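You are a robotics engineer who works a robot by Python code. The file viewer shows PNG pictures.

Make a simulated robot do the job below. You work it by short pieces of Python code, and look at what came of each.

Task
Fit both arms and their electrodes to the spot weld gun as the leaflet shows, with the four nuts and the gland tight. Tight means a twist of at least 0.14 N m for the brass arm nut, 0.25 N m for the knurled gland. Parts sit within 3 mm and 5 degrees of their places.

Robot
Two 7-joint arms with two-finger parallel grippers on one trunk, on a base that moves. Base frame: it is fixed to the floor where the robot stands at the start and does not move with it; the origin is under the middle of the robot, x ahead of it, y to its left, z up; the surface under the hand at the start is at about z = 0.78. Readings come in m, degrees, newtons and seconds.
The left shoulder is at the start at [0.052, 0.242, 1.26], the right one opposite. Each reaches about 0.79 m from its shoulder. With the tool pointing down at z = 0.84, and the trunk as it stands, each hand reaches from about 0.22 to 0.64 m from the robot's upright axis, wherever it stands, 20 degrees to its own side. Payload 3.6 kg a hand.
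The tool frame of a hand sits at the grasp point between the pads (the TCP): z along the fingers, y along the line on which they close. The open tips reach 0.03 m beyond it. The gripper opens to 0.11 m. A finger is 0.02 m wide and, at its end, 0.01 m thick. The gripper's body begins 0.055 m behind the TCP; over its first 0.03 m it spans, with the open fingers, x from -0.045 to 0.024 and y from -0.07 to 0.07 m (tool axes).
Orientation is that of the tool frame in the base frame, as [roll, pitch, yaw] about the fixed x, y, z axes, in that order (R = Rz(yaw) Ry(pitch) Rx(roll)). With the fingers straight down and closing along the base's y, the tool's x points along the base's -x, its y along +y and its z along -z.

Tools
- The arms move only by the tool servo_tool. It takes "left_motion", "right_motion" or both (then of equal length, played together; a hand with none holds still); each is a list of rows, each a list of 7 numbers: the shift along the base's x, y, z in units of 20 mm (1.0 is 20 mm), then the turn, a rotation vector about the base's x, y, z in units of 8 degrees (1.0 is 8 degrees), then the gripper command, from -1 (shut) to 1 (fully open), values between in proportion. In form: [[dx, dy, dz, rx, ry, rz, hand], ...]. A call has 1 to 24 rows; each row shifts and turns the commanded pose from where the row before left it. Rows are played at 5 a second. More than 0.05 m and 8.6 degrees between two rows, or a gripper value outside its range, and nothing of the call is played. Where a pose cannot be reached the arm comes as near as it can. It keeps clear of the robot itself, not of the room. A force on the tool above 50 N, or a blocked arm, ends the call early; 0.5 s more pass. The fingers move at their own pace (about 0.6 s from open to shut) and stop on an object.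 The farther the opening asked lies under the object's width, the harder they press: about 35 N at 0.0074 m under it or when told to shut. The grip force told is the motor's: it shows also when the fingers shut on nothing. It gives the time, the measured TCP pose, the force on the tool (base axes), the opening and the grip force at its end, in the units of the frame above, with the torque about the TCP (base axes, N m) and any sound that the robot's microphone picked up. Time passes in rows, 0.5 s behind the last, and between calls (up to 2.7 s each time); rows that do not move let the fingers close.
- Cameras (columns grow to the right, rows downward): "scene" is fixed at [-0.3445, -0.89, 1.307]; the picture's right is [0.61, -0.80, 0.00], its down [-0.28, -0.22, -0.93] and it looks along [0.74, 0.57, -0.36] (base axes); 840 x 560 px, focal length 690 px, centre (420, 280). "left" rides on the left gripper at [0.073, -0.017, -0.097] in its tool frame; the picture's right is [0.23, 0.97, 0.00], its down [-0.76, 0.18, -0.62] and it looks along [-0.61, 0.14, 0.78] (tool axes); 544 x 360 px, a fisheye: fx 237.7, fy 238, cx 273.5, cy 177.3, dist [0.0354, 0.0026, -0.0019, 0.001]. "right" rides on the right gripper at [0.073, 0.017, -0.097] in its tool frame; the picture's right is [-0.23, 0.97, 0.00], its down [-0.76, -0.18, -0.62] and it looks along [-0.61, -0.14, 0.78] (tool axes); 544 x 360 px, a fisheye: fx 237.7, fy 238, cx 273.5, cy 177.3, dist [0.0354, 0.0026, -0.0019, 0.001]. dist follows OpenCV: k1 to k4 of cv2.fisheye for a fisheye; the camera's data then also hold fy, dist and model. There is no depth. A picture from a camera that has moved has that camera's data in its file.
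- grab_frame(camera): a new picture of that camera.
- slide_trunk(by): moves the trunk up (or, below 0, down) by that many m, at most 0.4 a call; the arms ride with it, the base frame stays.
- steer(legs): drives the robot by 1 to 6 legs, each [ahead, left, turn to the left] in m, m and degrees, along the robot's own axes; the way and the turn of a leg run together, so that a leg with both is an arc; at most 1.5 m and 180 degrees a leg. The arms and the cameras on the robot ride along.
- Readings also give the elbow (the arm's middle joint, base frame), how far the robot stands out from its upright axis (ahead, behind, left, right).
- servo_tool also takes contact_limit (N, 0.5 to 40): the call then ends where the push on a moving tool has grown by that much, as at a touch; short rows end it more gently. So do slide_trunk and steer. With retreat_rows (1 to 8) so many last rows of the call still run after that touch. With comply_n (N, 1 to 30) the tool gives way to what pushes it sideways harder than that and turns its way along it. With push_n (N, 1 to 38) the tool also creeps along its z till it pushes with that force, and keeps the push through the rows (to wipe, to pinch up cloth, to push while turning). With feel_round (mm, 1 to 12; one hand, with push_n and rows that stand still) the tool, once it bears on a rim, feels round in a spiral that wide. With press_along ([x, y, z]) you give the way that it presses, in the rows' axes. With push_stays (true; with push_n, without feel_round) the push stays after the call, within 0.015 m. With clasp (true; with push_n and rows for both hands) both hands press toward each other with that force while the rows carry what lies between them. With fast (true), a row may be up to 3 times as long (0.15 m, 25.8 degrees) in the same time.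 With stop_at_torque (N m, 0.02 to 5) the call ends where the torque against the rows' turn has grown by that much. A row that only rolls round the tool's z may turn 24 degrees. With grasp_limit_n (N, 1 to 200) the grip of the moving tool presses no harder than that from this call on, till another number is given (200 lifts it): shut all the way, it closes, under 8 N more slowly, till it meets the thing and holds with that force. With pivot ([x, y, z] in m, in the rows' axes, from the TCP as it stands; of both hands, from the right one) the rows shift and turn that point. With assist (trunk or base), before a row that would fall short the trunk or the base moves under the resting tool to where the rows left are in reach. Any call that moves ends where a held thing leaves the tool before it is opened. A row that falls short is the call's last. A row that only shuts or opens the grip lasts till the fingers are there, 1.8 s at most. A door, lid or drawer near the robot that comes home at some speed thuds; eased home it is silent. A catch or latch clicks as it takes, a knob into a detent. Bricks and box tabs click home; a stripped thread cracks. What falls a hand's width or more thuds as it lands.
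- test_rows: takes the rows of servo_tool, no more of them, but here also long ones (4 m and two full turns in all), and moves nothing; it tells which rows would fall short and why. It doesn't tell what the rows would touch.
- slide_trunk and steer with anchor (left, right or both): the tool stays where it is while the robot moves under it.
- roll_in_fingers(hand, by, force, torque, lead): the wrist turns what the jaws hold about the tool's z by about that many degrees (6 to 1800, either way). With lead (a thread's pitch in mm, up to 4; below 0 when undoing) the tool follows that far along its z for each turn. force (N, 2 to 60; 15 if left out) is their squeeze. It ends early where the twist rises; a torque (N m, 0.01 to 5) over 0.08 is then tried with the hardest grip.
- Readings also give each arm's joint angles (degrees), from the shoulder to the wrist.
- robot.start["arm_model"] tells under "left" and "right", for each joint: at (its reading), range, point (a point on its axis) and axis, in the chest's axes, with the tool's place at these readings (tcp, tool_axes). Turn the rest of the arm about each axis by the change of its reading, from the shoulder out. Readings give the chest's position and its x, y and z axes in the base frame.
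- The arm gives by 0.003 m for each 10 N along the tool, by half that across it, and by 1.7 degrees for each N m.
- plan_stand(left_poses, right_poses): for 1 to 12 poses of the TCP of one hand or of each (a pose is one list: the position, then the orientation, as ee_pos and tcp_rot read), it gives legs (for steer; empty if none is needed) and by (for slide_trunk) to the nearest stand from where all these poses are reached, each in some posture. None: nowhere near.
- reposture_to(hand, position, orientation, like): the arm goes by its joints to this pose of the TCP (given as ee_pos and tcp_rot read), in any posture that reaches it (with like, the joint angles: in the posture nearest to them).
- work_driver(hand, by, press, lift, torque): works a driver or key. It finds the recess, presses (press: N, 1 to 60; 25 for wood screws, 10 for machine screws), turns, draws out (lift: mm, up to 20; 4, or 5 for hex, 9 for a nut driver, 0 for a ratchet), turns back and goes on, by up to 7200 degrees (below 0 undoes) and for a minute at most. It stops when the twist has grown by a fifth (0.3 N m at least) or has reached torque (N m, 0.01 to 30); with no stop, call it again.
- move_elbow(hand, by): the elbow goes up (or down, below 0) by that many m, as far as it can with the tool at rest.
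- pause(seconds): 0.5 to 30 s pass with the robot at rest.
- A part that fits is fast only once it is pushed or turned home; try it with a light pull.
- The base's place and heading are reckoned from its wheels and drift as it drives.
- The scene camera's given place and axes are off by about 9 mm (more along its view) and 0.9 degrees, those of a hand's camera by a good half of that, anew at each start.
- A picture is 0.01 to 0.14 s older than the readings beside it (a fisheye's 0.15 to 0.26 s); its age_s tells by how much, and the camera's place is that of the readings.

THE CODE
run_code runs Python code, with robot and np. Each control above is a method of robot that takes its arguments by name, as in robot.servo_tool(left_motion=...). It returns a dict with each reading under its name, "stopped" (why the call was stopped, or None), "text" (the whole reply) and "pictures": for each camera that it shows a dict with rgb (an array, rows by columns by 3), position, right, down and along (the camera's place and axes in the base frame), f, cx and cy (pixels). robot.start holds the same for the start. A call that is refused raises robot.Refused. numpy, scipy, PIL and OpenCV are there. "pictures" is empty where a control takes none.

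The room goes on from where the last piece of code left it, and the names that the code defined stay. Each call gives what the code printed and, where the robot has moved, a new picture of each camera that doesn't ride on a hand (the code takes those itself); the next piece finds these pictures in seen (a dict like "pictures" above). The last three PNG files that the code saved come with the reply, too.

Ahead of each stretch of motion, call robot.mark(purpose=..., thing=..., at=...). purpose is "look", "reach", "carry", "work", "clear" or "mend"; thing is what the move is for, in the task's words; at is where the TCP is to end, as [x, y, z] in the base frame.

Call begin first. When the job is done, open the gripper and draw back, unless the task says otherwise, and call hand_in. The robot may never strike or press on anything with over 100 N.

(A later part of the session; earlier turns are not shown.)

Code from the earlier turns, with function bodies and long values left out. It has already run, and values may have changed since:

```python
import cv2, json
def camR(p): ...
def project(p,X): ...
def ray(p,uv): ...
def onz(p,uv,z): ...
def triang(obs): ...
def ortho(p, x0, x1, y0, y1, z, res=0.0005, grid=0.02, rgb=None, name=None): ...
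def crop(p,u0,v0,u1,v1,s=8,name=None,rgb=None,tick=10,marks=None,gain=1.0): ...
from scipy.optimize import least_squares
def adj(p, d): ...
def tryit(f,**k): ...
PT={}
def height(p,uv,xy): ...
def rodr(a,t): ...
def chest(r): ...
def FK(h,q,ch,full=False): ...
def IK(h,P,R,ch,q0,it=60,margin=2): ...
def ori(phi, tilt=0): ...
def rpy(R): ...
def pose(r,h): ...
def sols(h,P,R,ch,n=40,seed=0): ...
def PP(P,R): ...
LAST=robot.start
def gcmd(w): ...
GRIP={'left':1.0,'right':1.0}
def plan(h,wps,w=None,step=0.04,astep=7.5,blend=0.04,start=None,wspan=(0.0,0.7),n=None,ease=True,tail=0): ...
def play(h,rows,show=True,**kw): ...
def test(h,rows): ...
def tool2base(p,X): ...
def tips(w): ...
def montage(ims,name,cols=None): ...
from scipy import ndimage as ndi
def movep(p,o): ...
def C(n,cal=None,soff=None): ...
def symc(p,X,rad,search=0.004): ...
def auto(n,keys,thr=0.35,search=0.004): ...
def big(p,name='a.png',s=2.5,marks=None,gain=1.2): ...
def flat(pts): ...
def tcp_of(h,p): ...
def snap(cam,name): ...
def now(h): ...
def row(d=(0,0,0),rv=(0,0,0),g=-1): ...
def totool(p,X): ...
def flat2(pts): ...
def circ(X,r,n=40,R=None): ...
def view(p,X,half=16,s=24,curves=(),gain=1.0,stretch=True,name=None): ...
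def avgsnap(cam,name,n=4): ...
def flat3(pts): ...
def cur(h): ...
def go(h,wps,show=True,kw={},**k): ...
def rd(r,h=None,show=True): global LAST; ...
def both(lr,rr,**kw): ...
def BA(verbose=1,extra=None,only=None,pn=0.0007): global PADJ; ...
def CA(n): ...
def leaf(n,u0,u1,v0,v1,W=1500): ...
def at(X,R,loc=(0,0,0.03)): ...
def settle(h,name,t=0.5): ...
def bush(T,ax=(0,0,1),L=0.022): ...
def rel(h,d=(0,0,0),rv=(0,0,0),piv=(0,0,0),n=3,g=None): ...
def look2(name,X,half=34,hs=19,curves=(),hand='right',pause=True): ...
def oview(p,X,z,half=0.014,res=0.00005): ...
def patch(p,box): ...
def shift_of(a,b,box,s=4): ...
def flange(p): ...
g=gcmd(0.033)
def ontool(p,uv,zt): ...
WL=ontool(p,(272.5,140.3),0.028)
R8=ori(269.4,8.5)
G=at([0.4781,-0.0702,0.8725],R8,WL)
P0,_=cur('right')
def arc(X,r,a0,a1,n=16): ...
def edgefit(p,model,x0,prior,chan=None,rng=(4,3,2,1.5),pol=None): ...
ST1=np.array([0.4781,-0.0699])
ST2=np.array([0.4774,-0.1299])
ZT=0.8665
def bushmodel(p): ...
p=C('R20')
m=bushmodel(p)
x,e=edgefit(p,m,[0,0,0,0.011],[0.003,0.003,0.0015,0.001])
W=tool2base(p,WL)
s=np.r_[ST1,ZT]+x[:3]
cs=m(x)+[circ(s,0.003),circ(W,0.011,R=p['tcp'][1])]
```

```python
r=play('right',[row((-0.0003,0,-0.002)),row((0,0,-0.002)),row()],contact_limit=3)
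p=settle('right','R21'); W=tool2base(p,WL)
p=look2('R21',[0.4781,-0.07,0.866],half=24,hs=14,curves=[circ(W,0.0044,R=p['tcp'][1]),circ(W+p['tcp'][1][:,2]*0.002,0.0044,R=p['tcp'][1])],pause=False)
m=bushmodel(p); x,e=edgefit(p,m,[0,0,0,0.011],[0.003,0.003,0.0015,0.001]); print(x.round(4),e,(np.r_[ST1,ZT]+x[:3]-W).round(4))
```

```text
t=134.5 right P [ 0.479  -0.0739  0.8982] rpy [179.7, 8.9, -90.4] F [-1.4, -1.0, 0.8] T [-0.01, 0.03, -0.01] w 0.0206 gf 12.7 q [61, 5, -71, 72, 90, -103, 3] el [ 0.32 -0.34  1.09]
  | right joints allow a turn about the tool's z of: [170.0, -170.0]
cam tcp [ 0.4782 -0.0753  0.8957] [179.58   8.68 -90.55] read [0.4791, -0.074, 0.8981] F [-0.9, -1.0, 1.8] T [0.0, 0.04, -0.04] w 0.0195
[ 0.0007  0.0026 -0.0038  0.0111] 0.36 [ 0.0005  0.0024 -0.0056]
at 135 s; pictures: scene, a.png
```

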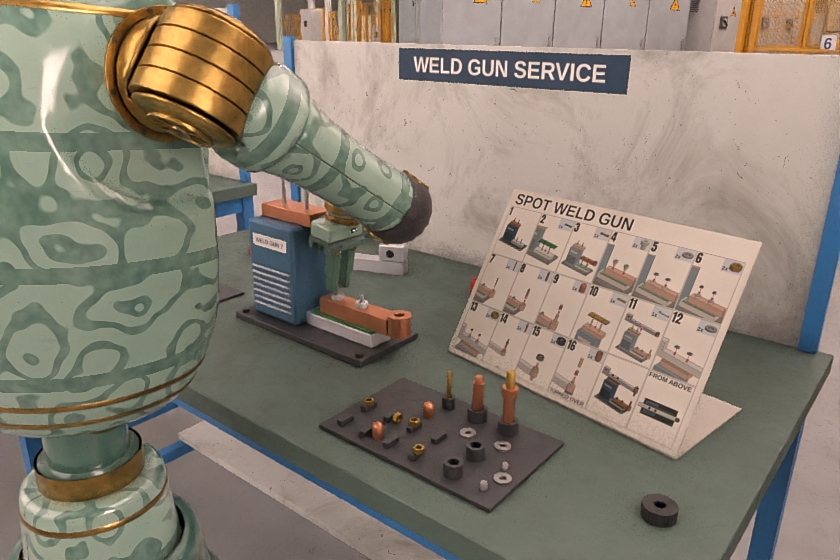

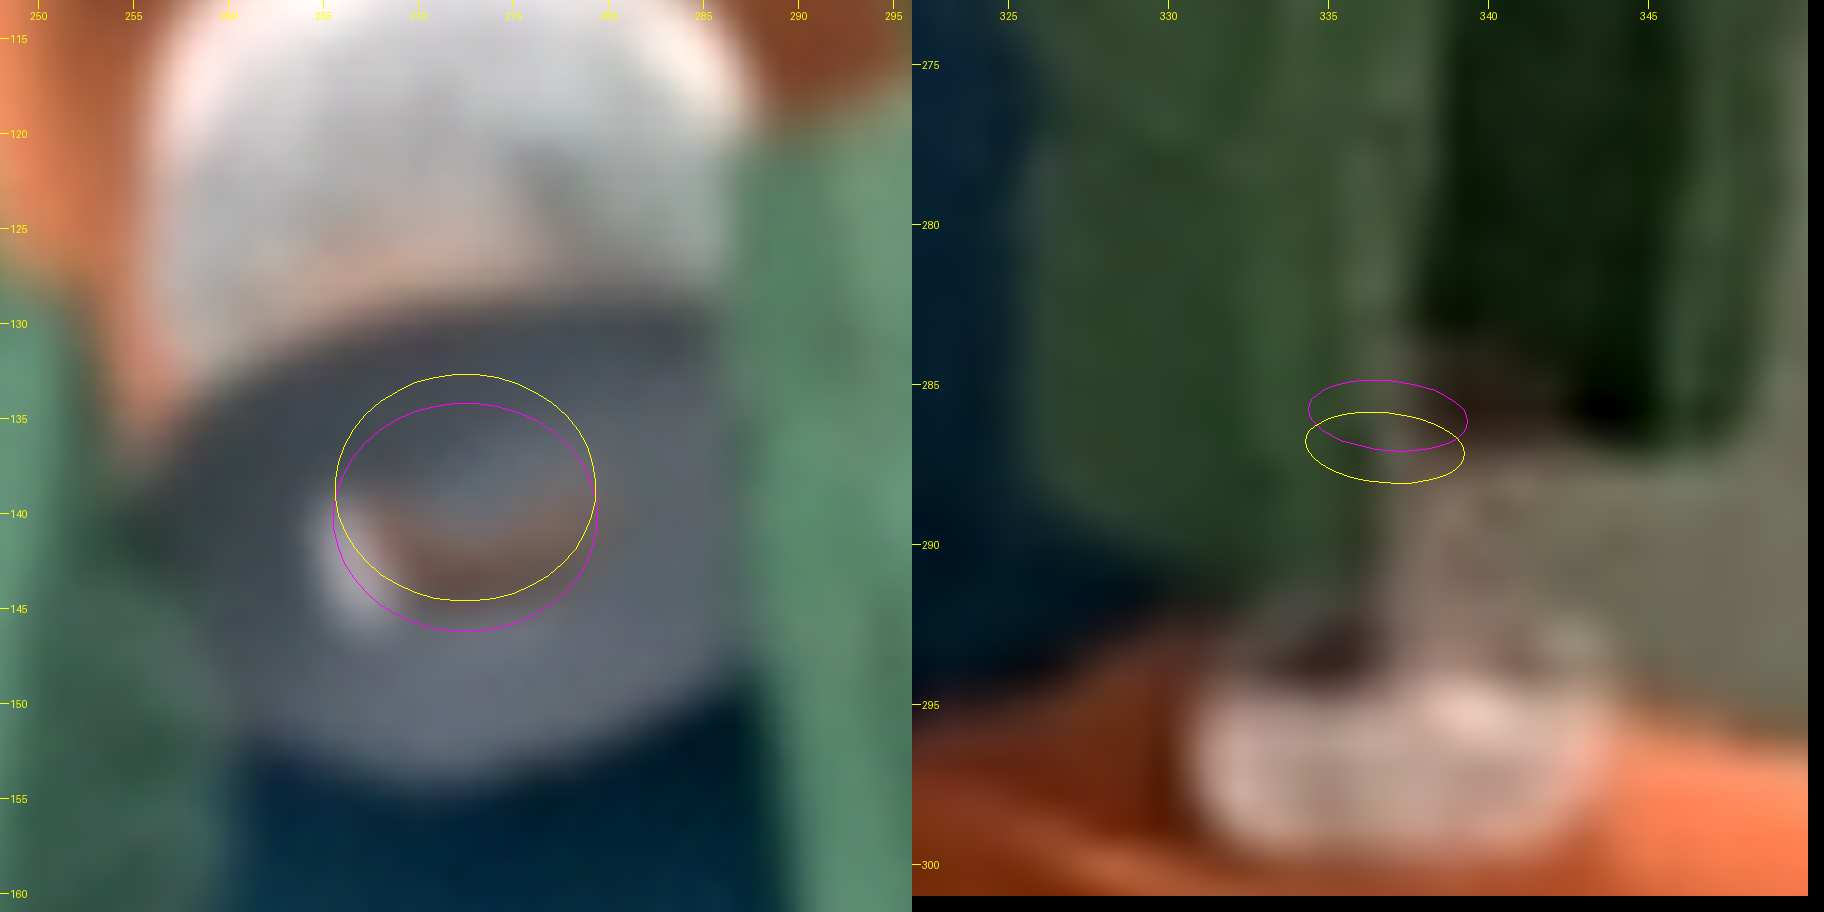

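```python
r=play('right',[row((-0.0003,-0.0014,0.0003)),row(),row((0,0,-0.001)),row((0,0,-0.001)),row()],contact_limit=3)
p=look2('R22',[0.4781,-0.07,0.866],half=24,hs=14)
```

```text
t=136.6 right P [ 0.4783 -0.0762  0.8946] rpy [179.8, 8.7, -90.4] F [-1.1, 2.0, 0.8] T [0.07, -0.01, 0.02] w 0.0195 gf 13.6 q [61, 5, -71, 73, 89, -103, 3] el [ 0.31 -0.35  1.09]
  | right joints allow a turn about the tool's z of: [170.0, -170.0]
cam tcp [ 0.4768 -0.0774  0.8928] [179.6    8.71 -90.52] read [0.4784, -0.0762, 0.8946] F [0.7, 2.4, 0.7] T [0.05, -0.01, 0.01] w 0.0195
at 137 s; pictures: scene, a.png
```

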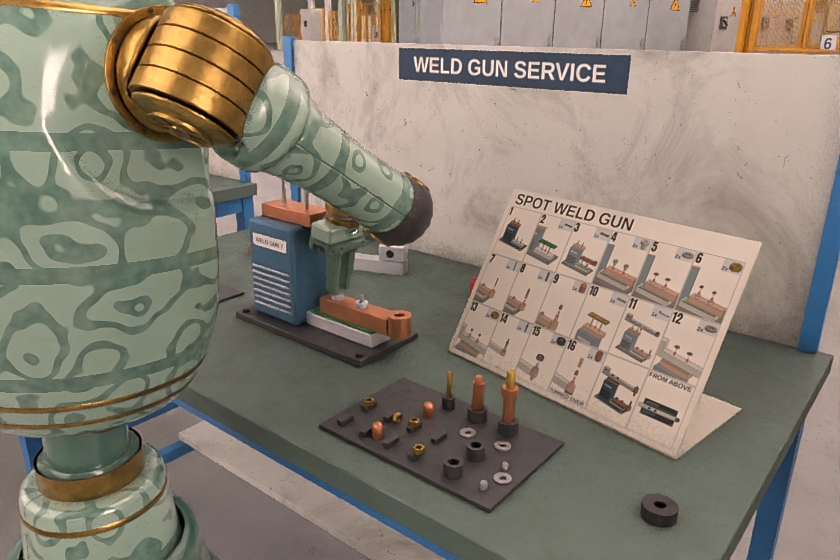

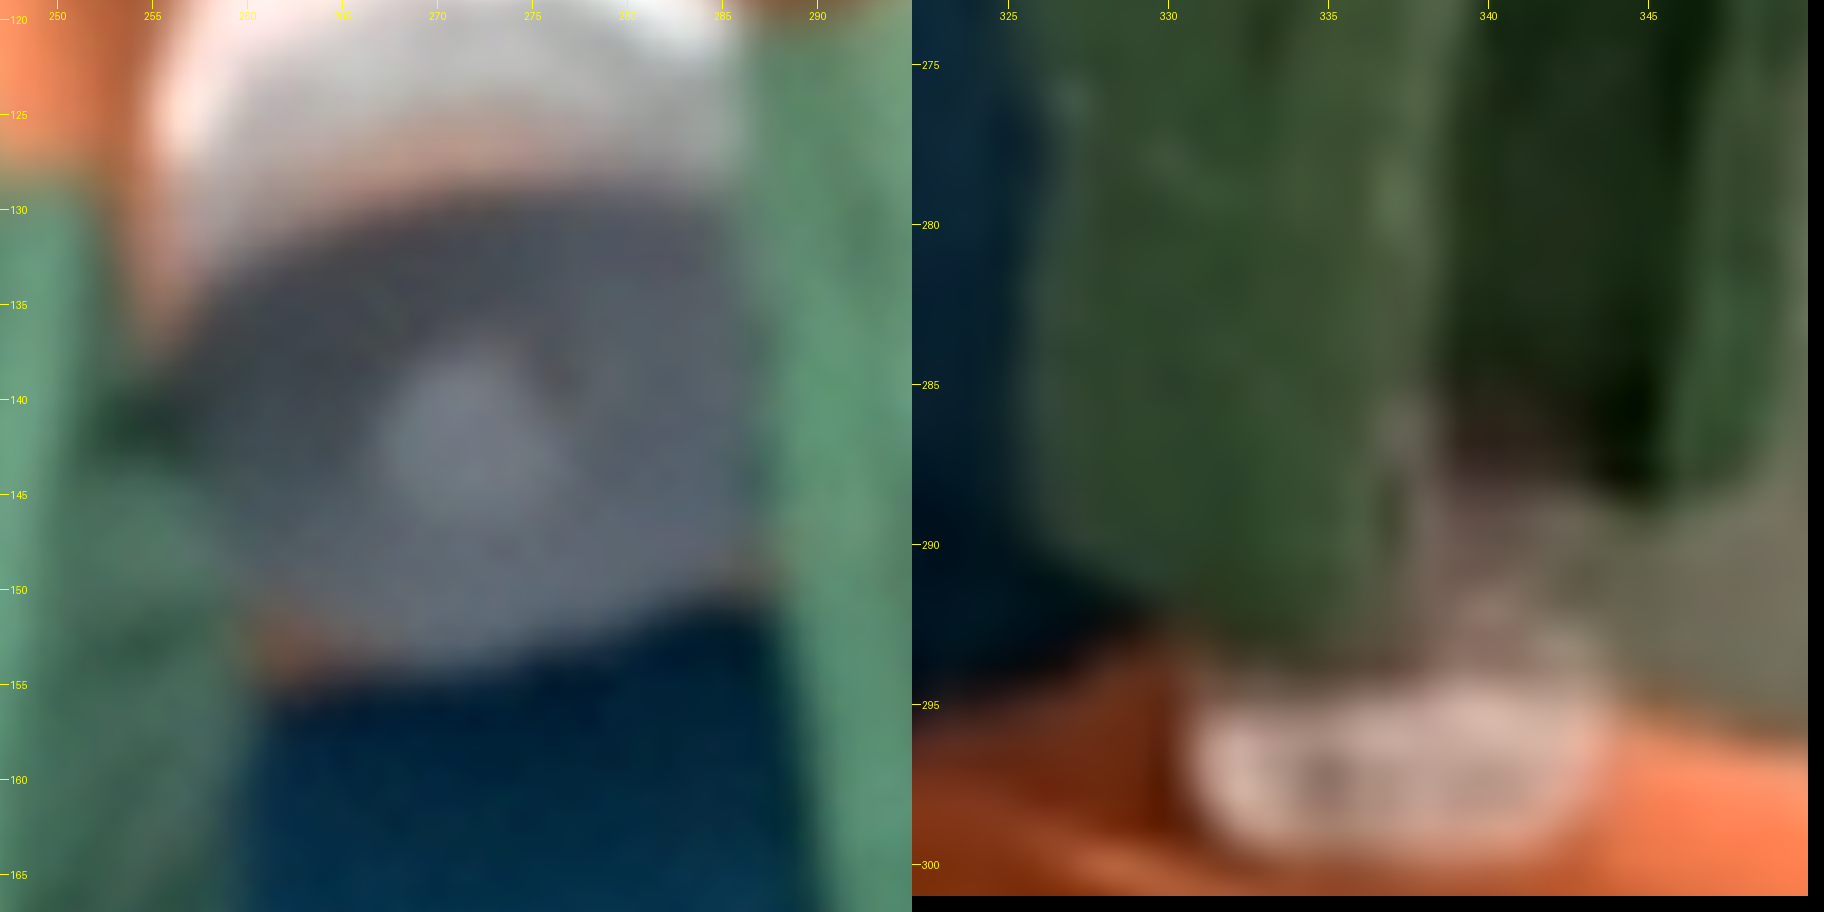

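```python
r=play('right',[row((0,0.0006,-0.001))]+[row((0,0,-0.0015))]*4,contact_limit=4)
robot.mark(purpose='clear',thing='first washer',at=[0.478,-0.095,0.92])
r=play('right',[row(g=gcmd(0.026)),row(g=gcmd(0.032)),row(g=gcmd(0.033))],show=False)
p=look2('R23',[0.4781,-0.07,0.858],half=30,hs=14,pause=False)
```

```text
t=138.5 right P [ 0.478  -0.0774  0.8875] rpy [179.8, 8.7, -90.4] F [-0.2, 2.4, 0.5] T [0.06, -0.01, 0.0] w 0.0195 gf 13.6 q [60, 5, -71, 72, 88, -102, 2] el [ 0.31 -0.35  1.08]
  | right joints allow a turn about the tool's z of: [170.0, -170.0]
cam tcp [ 0.4778 -0.0783  0.8868] [179.71   8.63 -90.48] read [0.4777, -0.0769, 0.8884] F [0.0, 0.2, -0.5] T [-0.01, -0.04, 0.02] w 0.0318
at 140 s; pictures: scene, a.png
```

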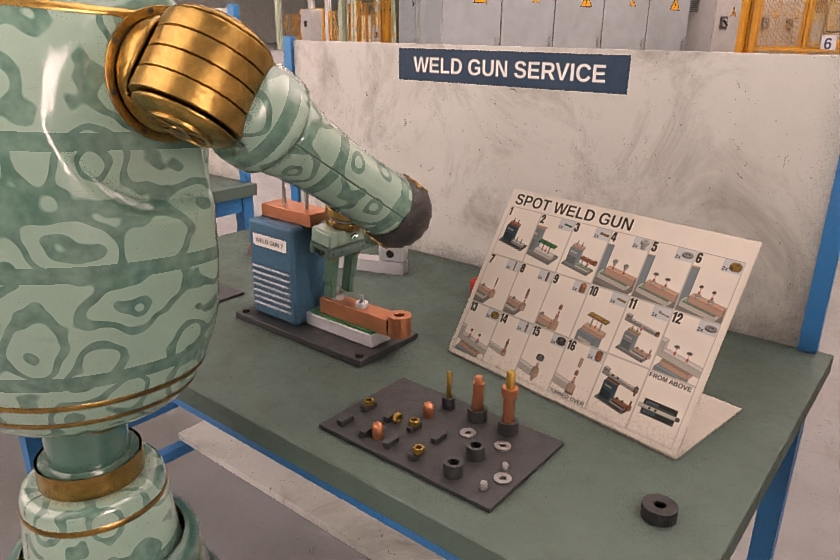

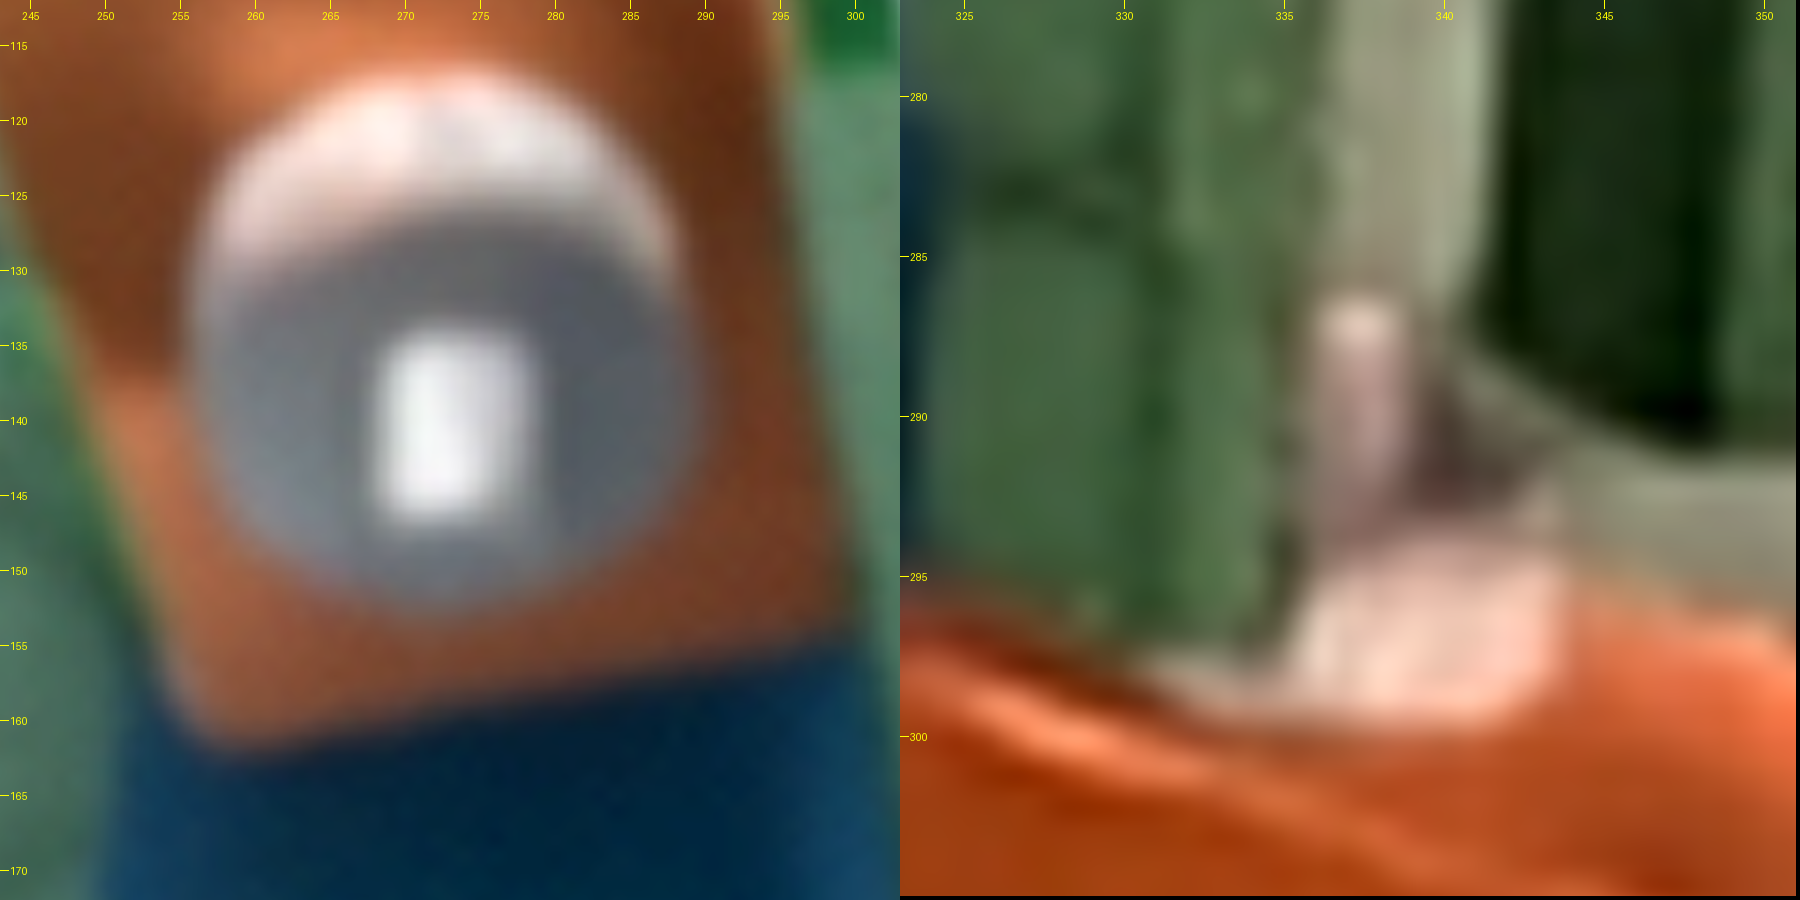

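```python
robot.mark(purpose='reach',thing='second washer',at=[0.2903,-0.5369,0.815])
G=np.array([0.2903,-0.5369,0.815]); Rw=ori(205)
r=go('right',[([0.478,-0.082,0.915],None),([0.46,-0.17,0.94],ori(265,4)),([0.33,-0.42,0.95],ori(220)),(G+[0,0,0.075],Rw),(G+[0,0,0.016],None)],w=0.031,step=0.04,blend=0.04,tail=1)
def seek(name,X,rad,hand='right',search=0.004):
    p=settle(hand,name); uv,f,Y=symc(p,X,rad,search); d=Y-p['tcp'][0]; print('cam tcp',p['tcp'][0].round(4),rpy(p['tcp'][1]).round(1),'read',LAST[hand+'_ee_pos'],'part',Y.round(4),'q',round(f,2),'d',d.round(4)); return p,Y,d
p,Y,d=seek('R24',[0.2903,-0.5369,0.7865],0.014); big(p)
```

```text
t=143.6 right P [ 0.2903 -0.5345  0.8298] rpy [-179.9, 0.1, -155.3] F [-0.3, -0.5, -0.2] T [-0.01, 0.01, 0.03] w 0.0318 gf 0.0 q [35, 82, -73, 112, 80, -63, 29] el [ 0.09 -0.65  1.2 ]
  | right joints allow a turn about the tool's z of: [140.0, -200.0]
cam tcp [ 0.2892 -0.5375  0.8278] [-179.9    0.2 -155.3] read [0.2905, -0.5345, 0.8301] part [ 0.2892 -0.5394  0.7865] q 0.08 d [ 0.     -0.0019 -0.0413]
at 144 s; pictures: scene, a.png
```

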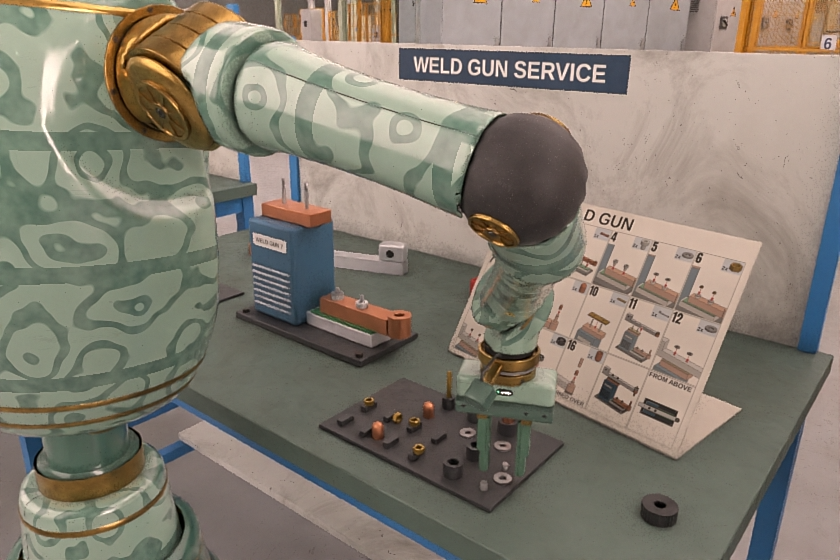

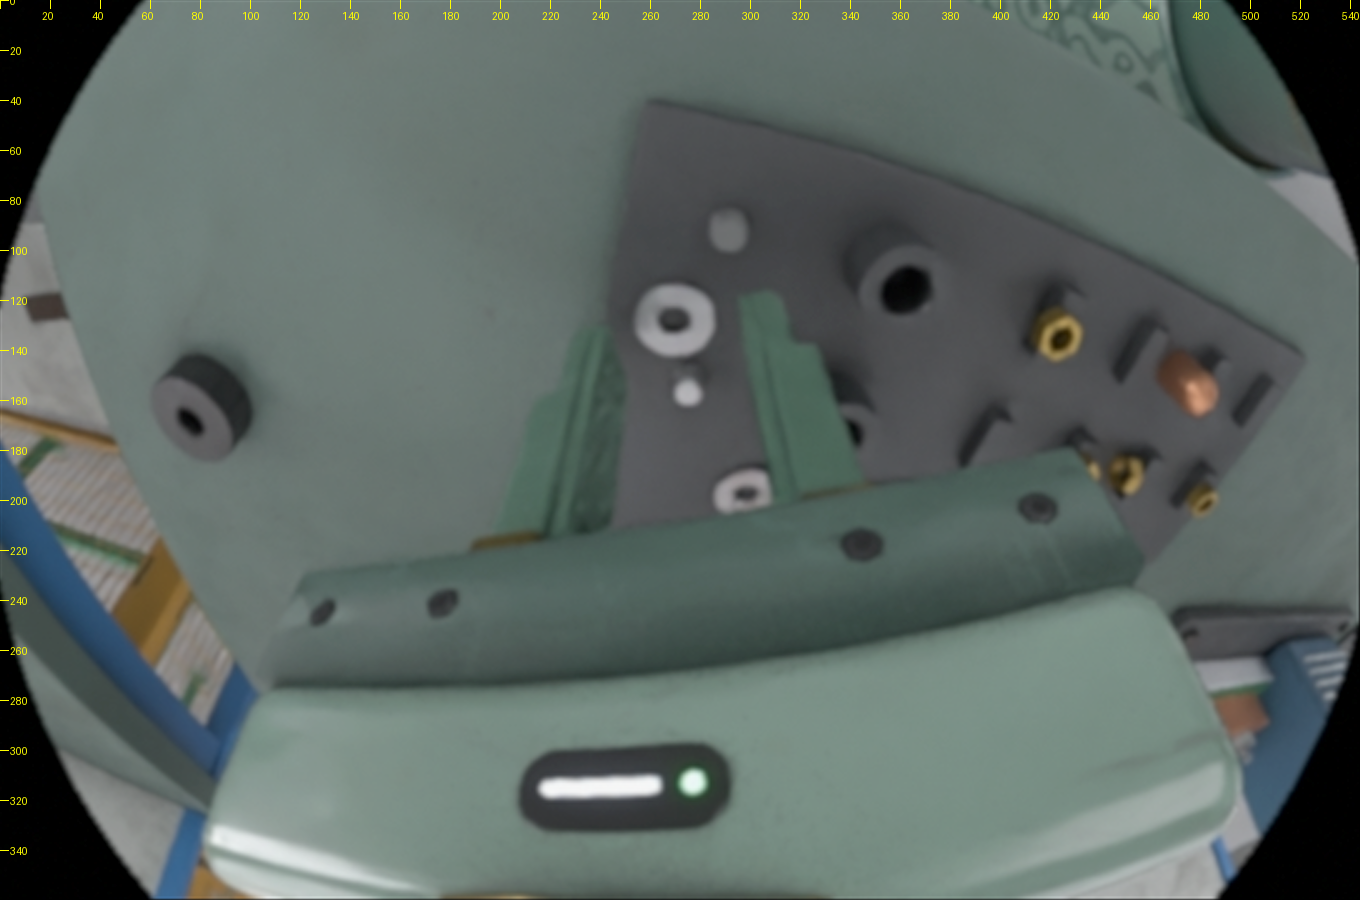

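```python
def pinch_washer(d,zleft,name):
    g=GRIP['right']
    r=play('right',[row((d[0]*0.7,d[1]*0.7,-zleft*0.4),g=g),row((d[0]*0.3,d[1]*0.3,-zleft*0.35),g=g)]+[row((0,0,-0.0015),g=g)]*9,contact_limit=4)
    r=play('right',[row(g=gcmd(0.026)),row(g=-1),row(g=-1),row(g=-1)],grasp_limit_n=15)
    avgsnap('right',name); p=C(name); uv,f,Y=symc(p,tool2base(p,[0,0,0.028]),0.009); W=totool(p,Y); print('in hand',uv.round(1),W.round(4),round(f,2)); return W
WL=pinch_washer(d,0.014,'R25')
if 0.019<LAST['right_grip_width']<0.023:
    robot.mark(purpose='carry',thing='second washer',at=[0.4774,-0.130,0.887])
    Rs=ori(269.4); G=at([0.4774,-0.1303,0.874],Rs,WL); P0,_=cur('right')
    r=go('right',[(P0+[0,0,0.09],None),([0.37,-0.33,0.95],ori(250)),(G+[0,-0.015,0.025],Rs),(G,None)],step=0.04,blend=0.04,tail=2)
    p=settle('right','R26'); W=tool2base(p,WL)
    def one(p,s,zb,r0=0.011):
        az=np.degrees(np.arctan2(*(p['position'][:2]-s)[::-1]))
        return lambda x:[arc(np.r_[s,zb]+x[:3],x[3],az-85,az+85)]
    dz=(p['tcp'][0][2]-LAST['right_ee_pos'][2])/2
    m=one(p,ST2,0.8455); x,e=edgefit(p,m,[0,0,dz,0.011],[0.003,0.003,0.0001,0.0002]); s=np.r_[ST2,ZT]+x[:3]; print(x.round(4),e,'d',(s-W).round(4))
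    p=look2('R26',[0.4774,-0.13,0.864],half=30,hs=14,curves=m(x)+[circ(s,0.003)],pause=False)
```

```text
t=146.3 right P [ 0.291  -0.5378  0.8155] rpy [-179.9, 0.1, -155.3] F [-1.1, -0.1, 0.4] T [0.05, 0.06, 0.0] w 0.0319 gf 0.0 q [34, 81, -74, 109, 79, -61, 28] el [ 0.1  -0.65  1.19]
  | right joints allow a turn about the tool's z of: [140.0, -200.0]
  | stopped in row 8 (right hand): the force on the tool changed by as much as was asked; the commanded pose now lies on the row's line, as far along as the tool got
t=147.8 right P [ 0.2912 -0.5381  0.8155] rpy [-180.0, 0.0, -155.3] F [-0.6, -0.3, 0.3] T [0.0, 0.01, -0.01] w 0.021 gf 12.9 q [34, 81, -74, 109, 80, -62, 28] el [ 0.1  -0.65  1.19]
  | right joints allow a turn about the tool's z of: [140.0, -200.0]
in hand [272.8 138.3] [0.     0.0003 0.028 ] 0.1
t=151.7 right P [ 0.4781 -0.1304  0.9057] rpy [-179.9, 0.5, -90.6] F [-0.2, -0.3, 0.0] T [0.04, -0.04, -0.01] w 0.021 gf 12.5 q [63, 10, -73, 78, 94, -112, 9] el [ 0.32 -0.38  1.1 ]
  | right joints allow a turn about the tool's z of: [160.0, -180.0]
[ 0.0009  0.001  -0.0015  0.011 ] 0.17 d [ 0.0008  0.001  -0.0096]
cam tcp [ 0.4778 -0.13    0.9026] [-179.95    0.35  -90.72] read [0.478, -0.1306, 0.9056] F [1.1, -0.2, 0.5] T [-0.01, 0.02, 0.0] w 0.021
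at 152 s; pictures: scene, a.png
```

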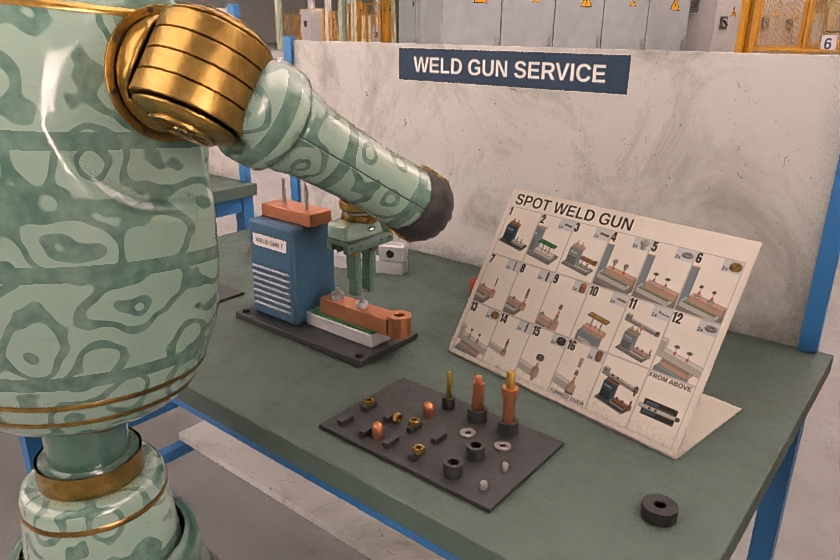

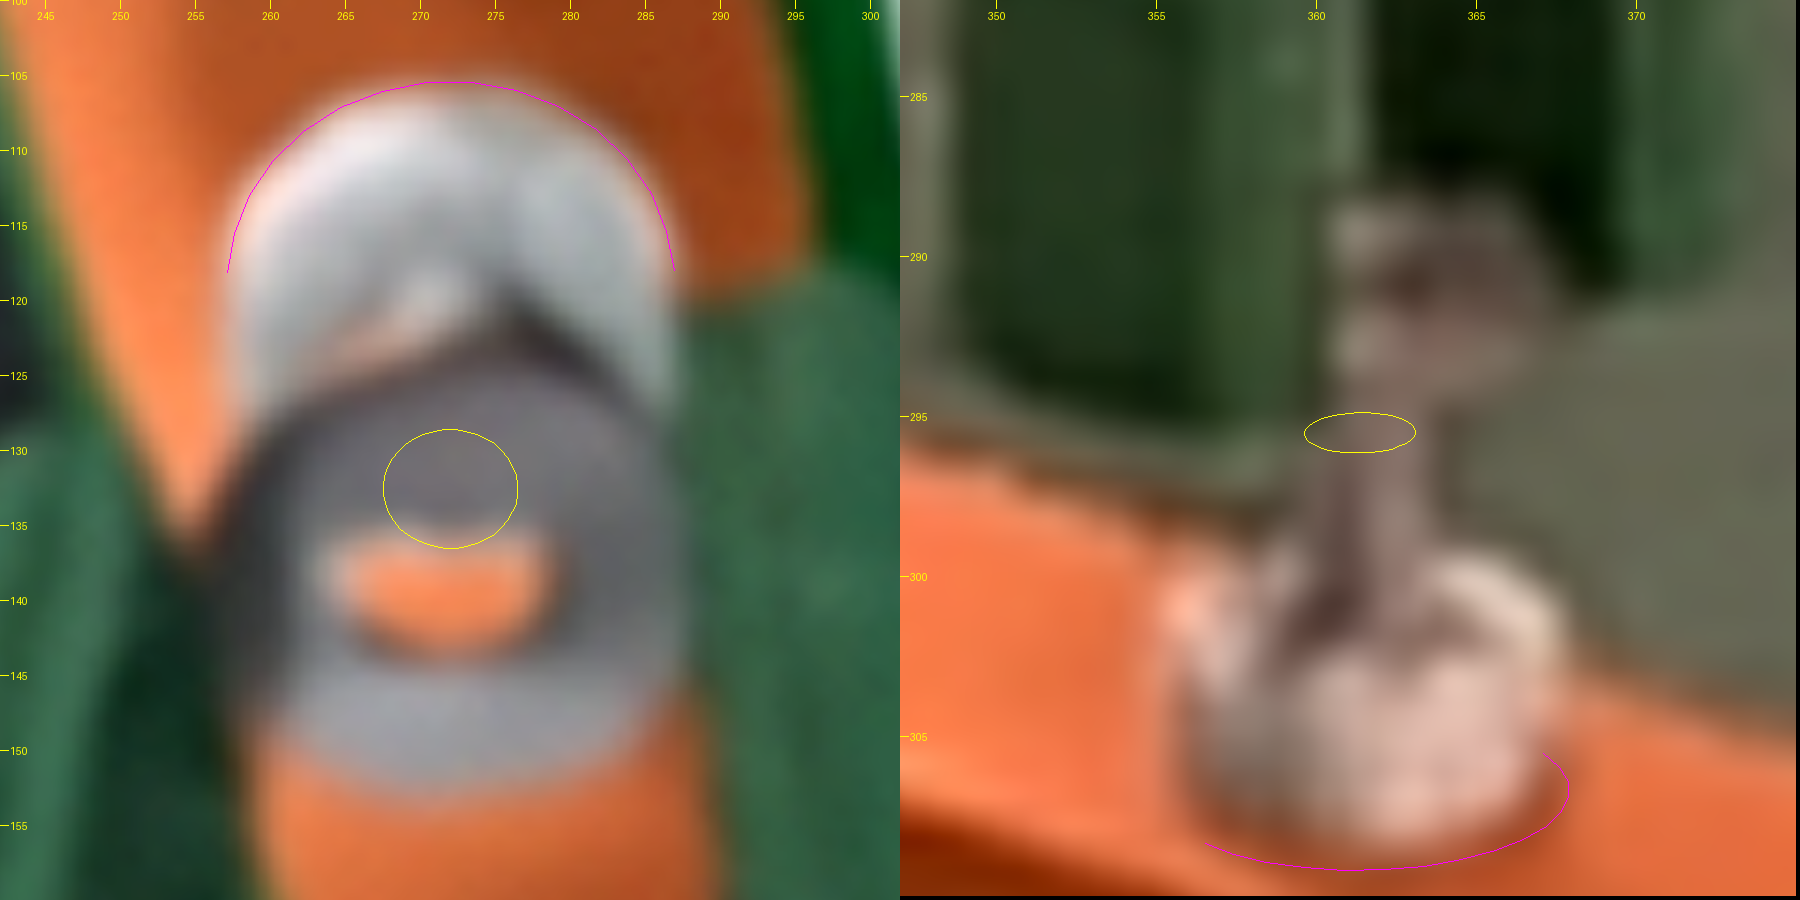

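```python
r=play('right',[row((0.0006,-0.0003,-0.0015)),row((0,0,-0.0015)),row((0,0,-0.001)),row()],contact_limit=2.5)
p=settle('right','R27'); W=tool2base(p,WL)
p=look2('R27',[0.4774,-0.13,0.866],half=22,hs=14,curves=[circ(W,0.0044),circ(W-[0,0,0.002],0.0044)],pause=False)
```

```text
t=153.2 right P [ 0.4772 -0.1291  0.9009] rpy [180.0, 0.5, -90.6] F [0.1, 0.5, 0.2] T [-0.01, -0.02, -0.01] w 0.021 gf 12.3 q [63, 10, -73, 78, 93, -112, 9] el [ 0.32 -0.37  1.1 ]
  | right joints allow a turn about the tool's z of: [160.0, -180.0]
cam tcp [ 0.4773 -0.1303  0.8992] [-179.96    0.38  -90.68] read [0.4773, -0.1289, 0.9011] F [-0.9, 0.0, 0.2] T [-0.02, 0.0, 0.01] w 0.021
at 154 s; pictures: scene, a.png
```

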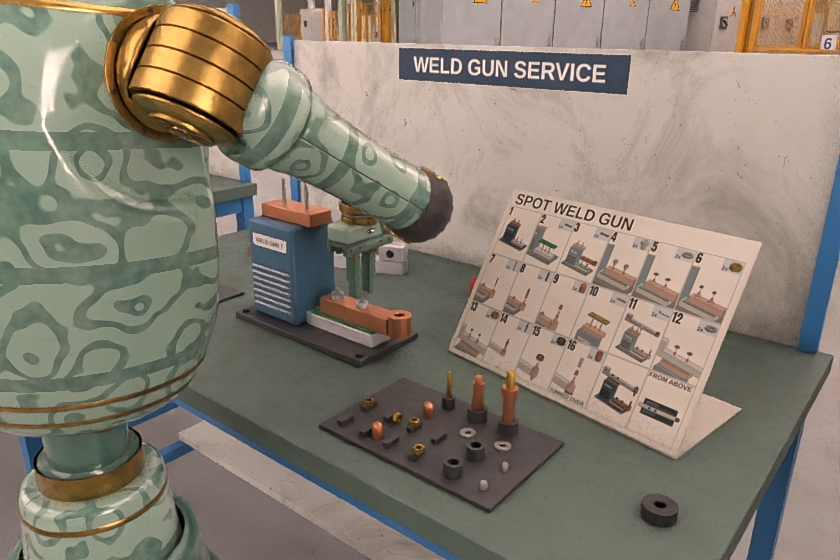

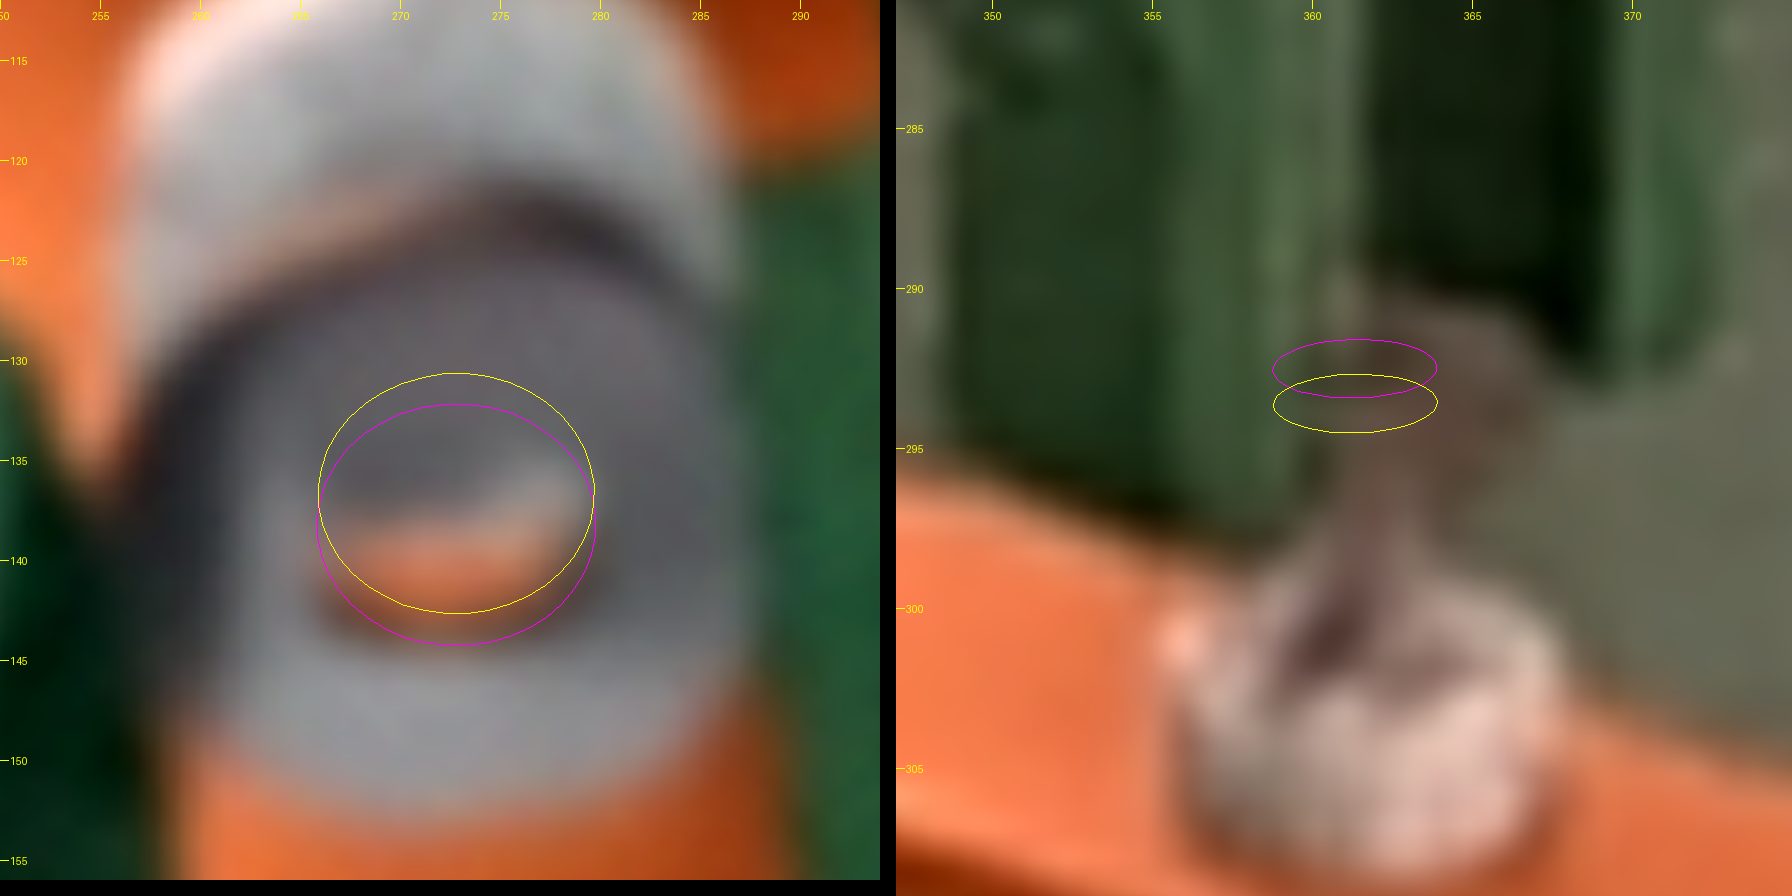

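```python
r=play('right',[row((0.0008,-0.0008,0)),row()]+[row((0,0,-0.001))]*4+[row((0,0,-0.002))]*4,contact_limit=3)
p=look2('R28',[0.4774,-0.13,0.86],half=22,hs=14,pause=False)
```

```text
t=155.5 right P [ 0.4802 -0.1308  0.8976] rpy [180.0, 0.5, -90.6] F [-0.3, 0.1, 0.0] T [-0.02, -0.02, 0.0] w 0.021 gf 12.5 q [63, 10, -73, 77, 93, -112, 8] el [ 0.32 -0.37  1.1 ]
  | right joints allow a turn about the tool's z of: [160.0, -180.0]
  | stopped in row 6 (right hand): the force on the tool changed by as much as was asked; the commanded pose now lies on the row's line, as far along as the tool got
cam tcp [ 0.4801 -0.1309  0.8973] [-179.94    0.33  -90.71] read [0.4802, -0.1308, 0.8976] F [-0.3, 0.1, 0.0] T [-0.02, -0.02, 0.0] w 0.021
at 155 s; pictures: scene, a.png
```

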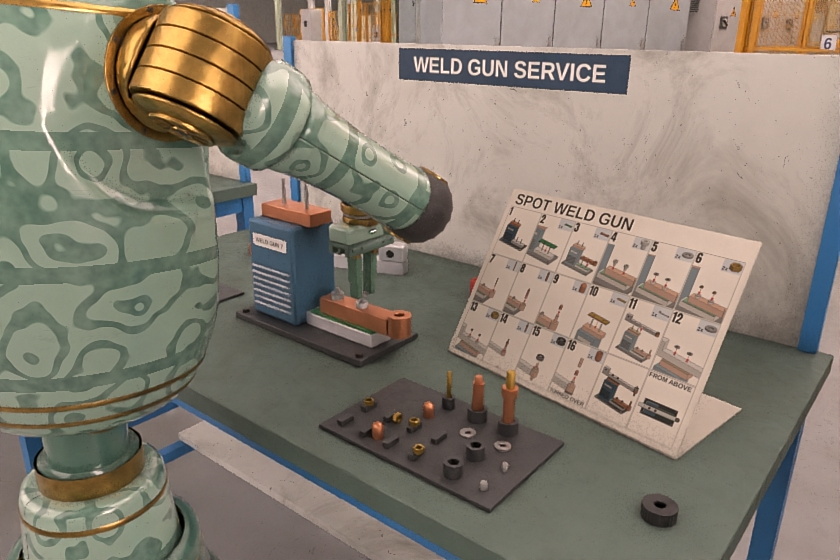

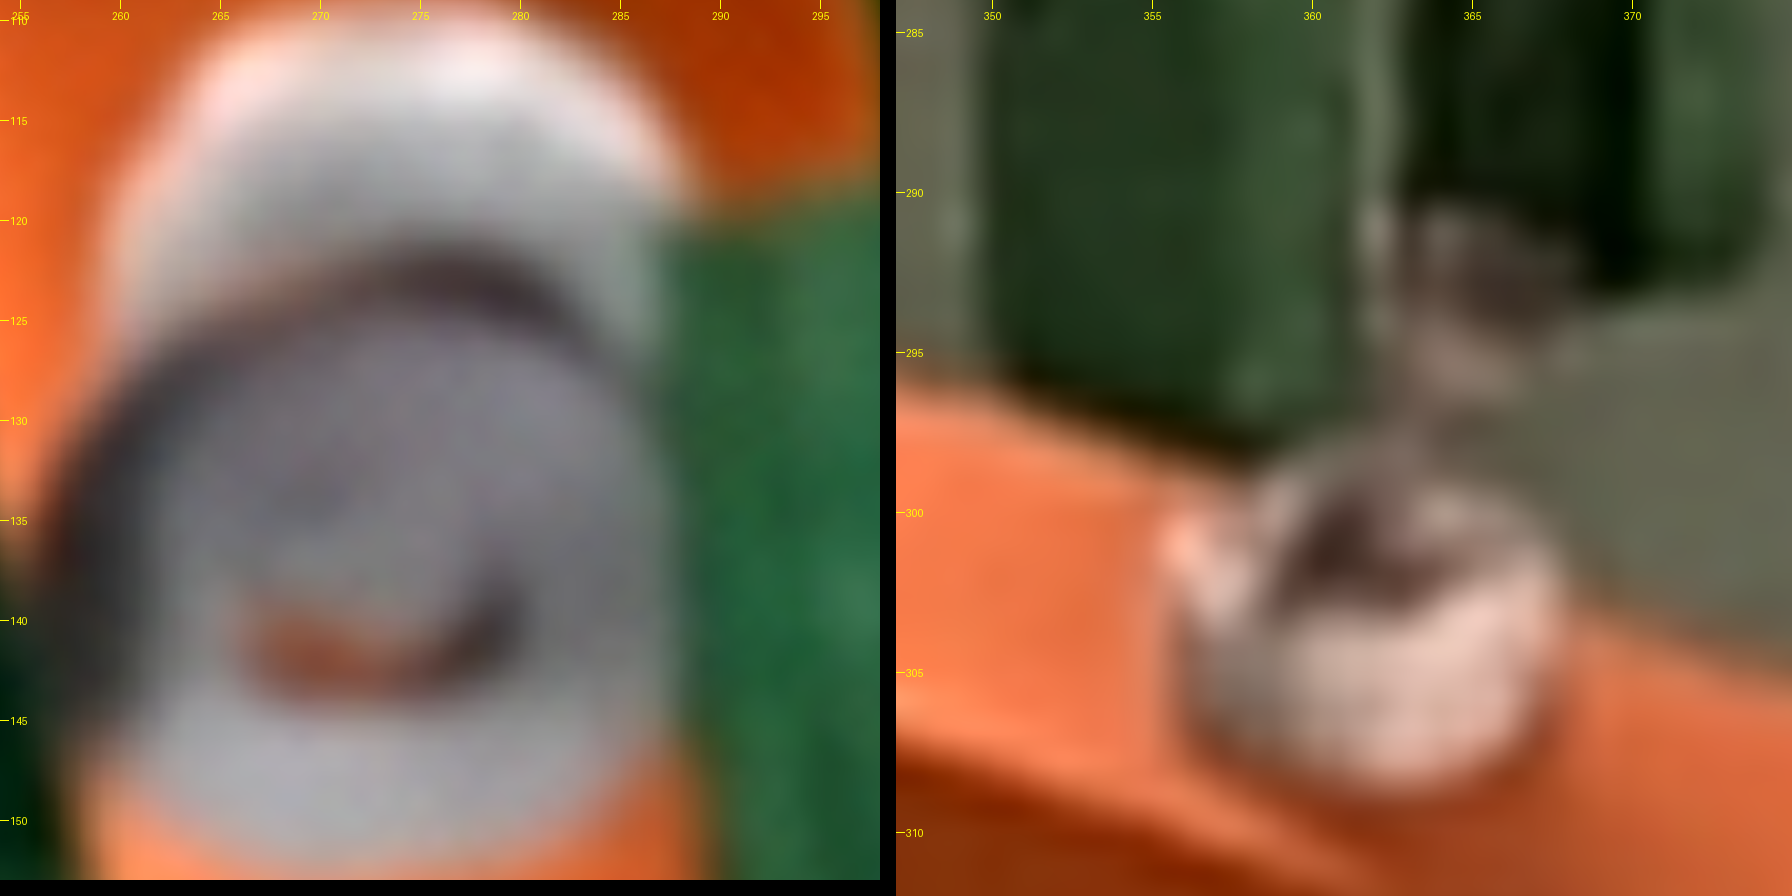

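```python
r=play('right',[row((-0.0007,0,0))]+[row((0,0,-0.001))]*4+[row((0,0,-0.002))]*3,contact_limit=6)
p=look2('R28',[0.4774,-0.13,0.86],half=22,hs=14,pause=False)
```

```text
t=157.4 right P [ 0.4782 -0.1314  0.8888] rpy [180.0, 0.5, -90.6] F [0.7, 0.9, 0.2] T [0.02, -0.03, -0.01] w 0.021 gf 13.0 q [62, 10, -73, 76, 92, -110, 7] el [ 0.32 -0.37  1.09]
  | right joints allow a turn about the tool's z of: [160.0, -180.0]
cam tcp [ 0.4774 -0.1314  0.8875] [-179.98    0.36  -90.72] read [0.4782, -0.1314, 0.8888] F [0.7, 0.9, 0.2] T [0.02, -0.03, -0.01] w 0.021
at 157 s; pictures: scene, a.png
```

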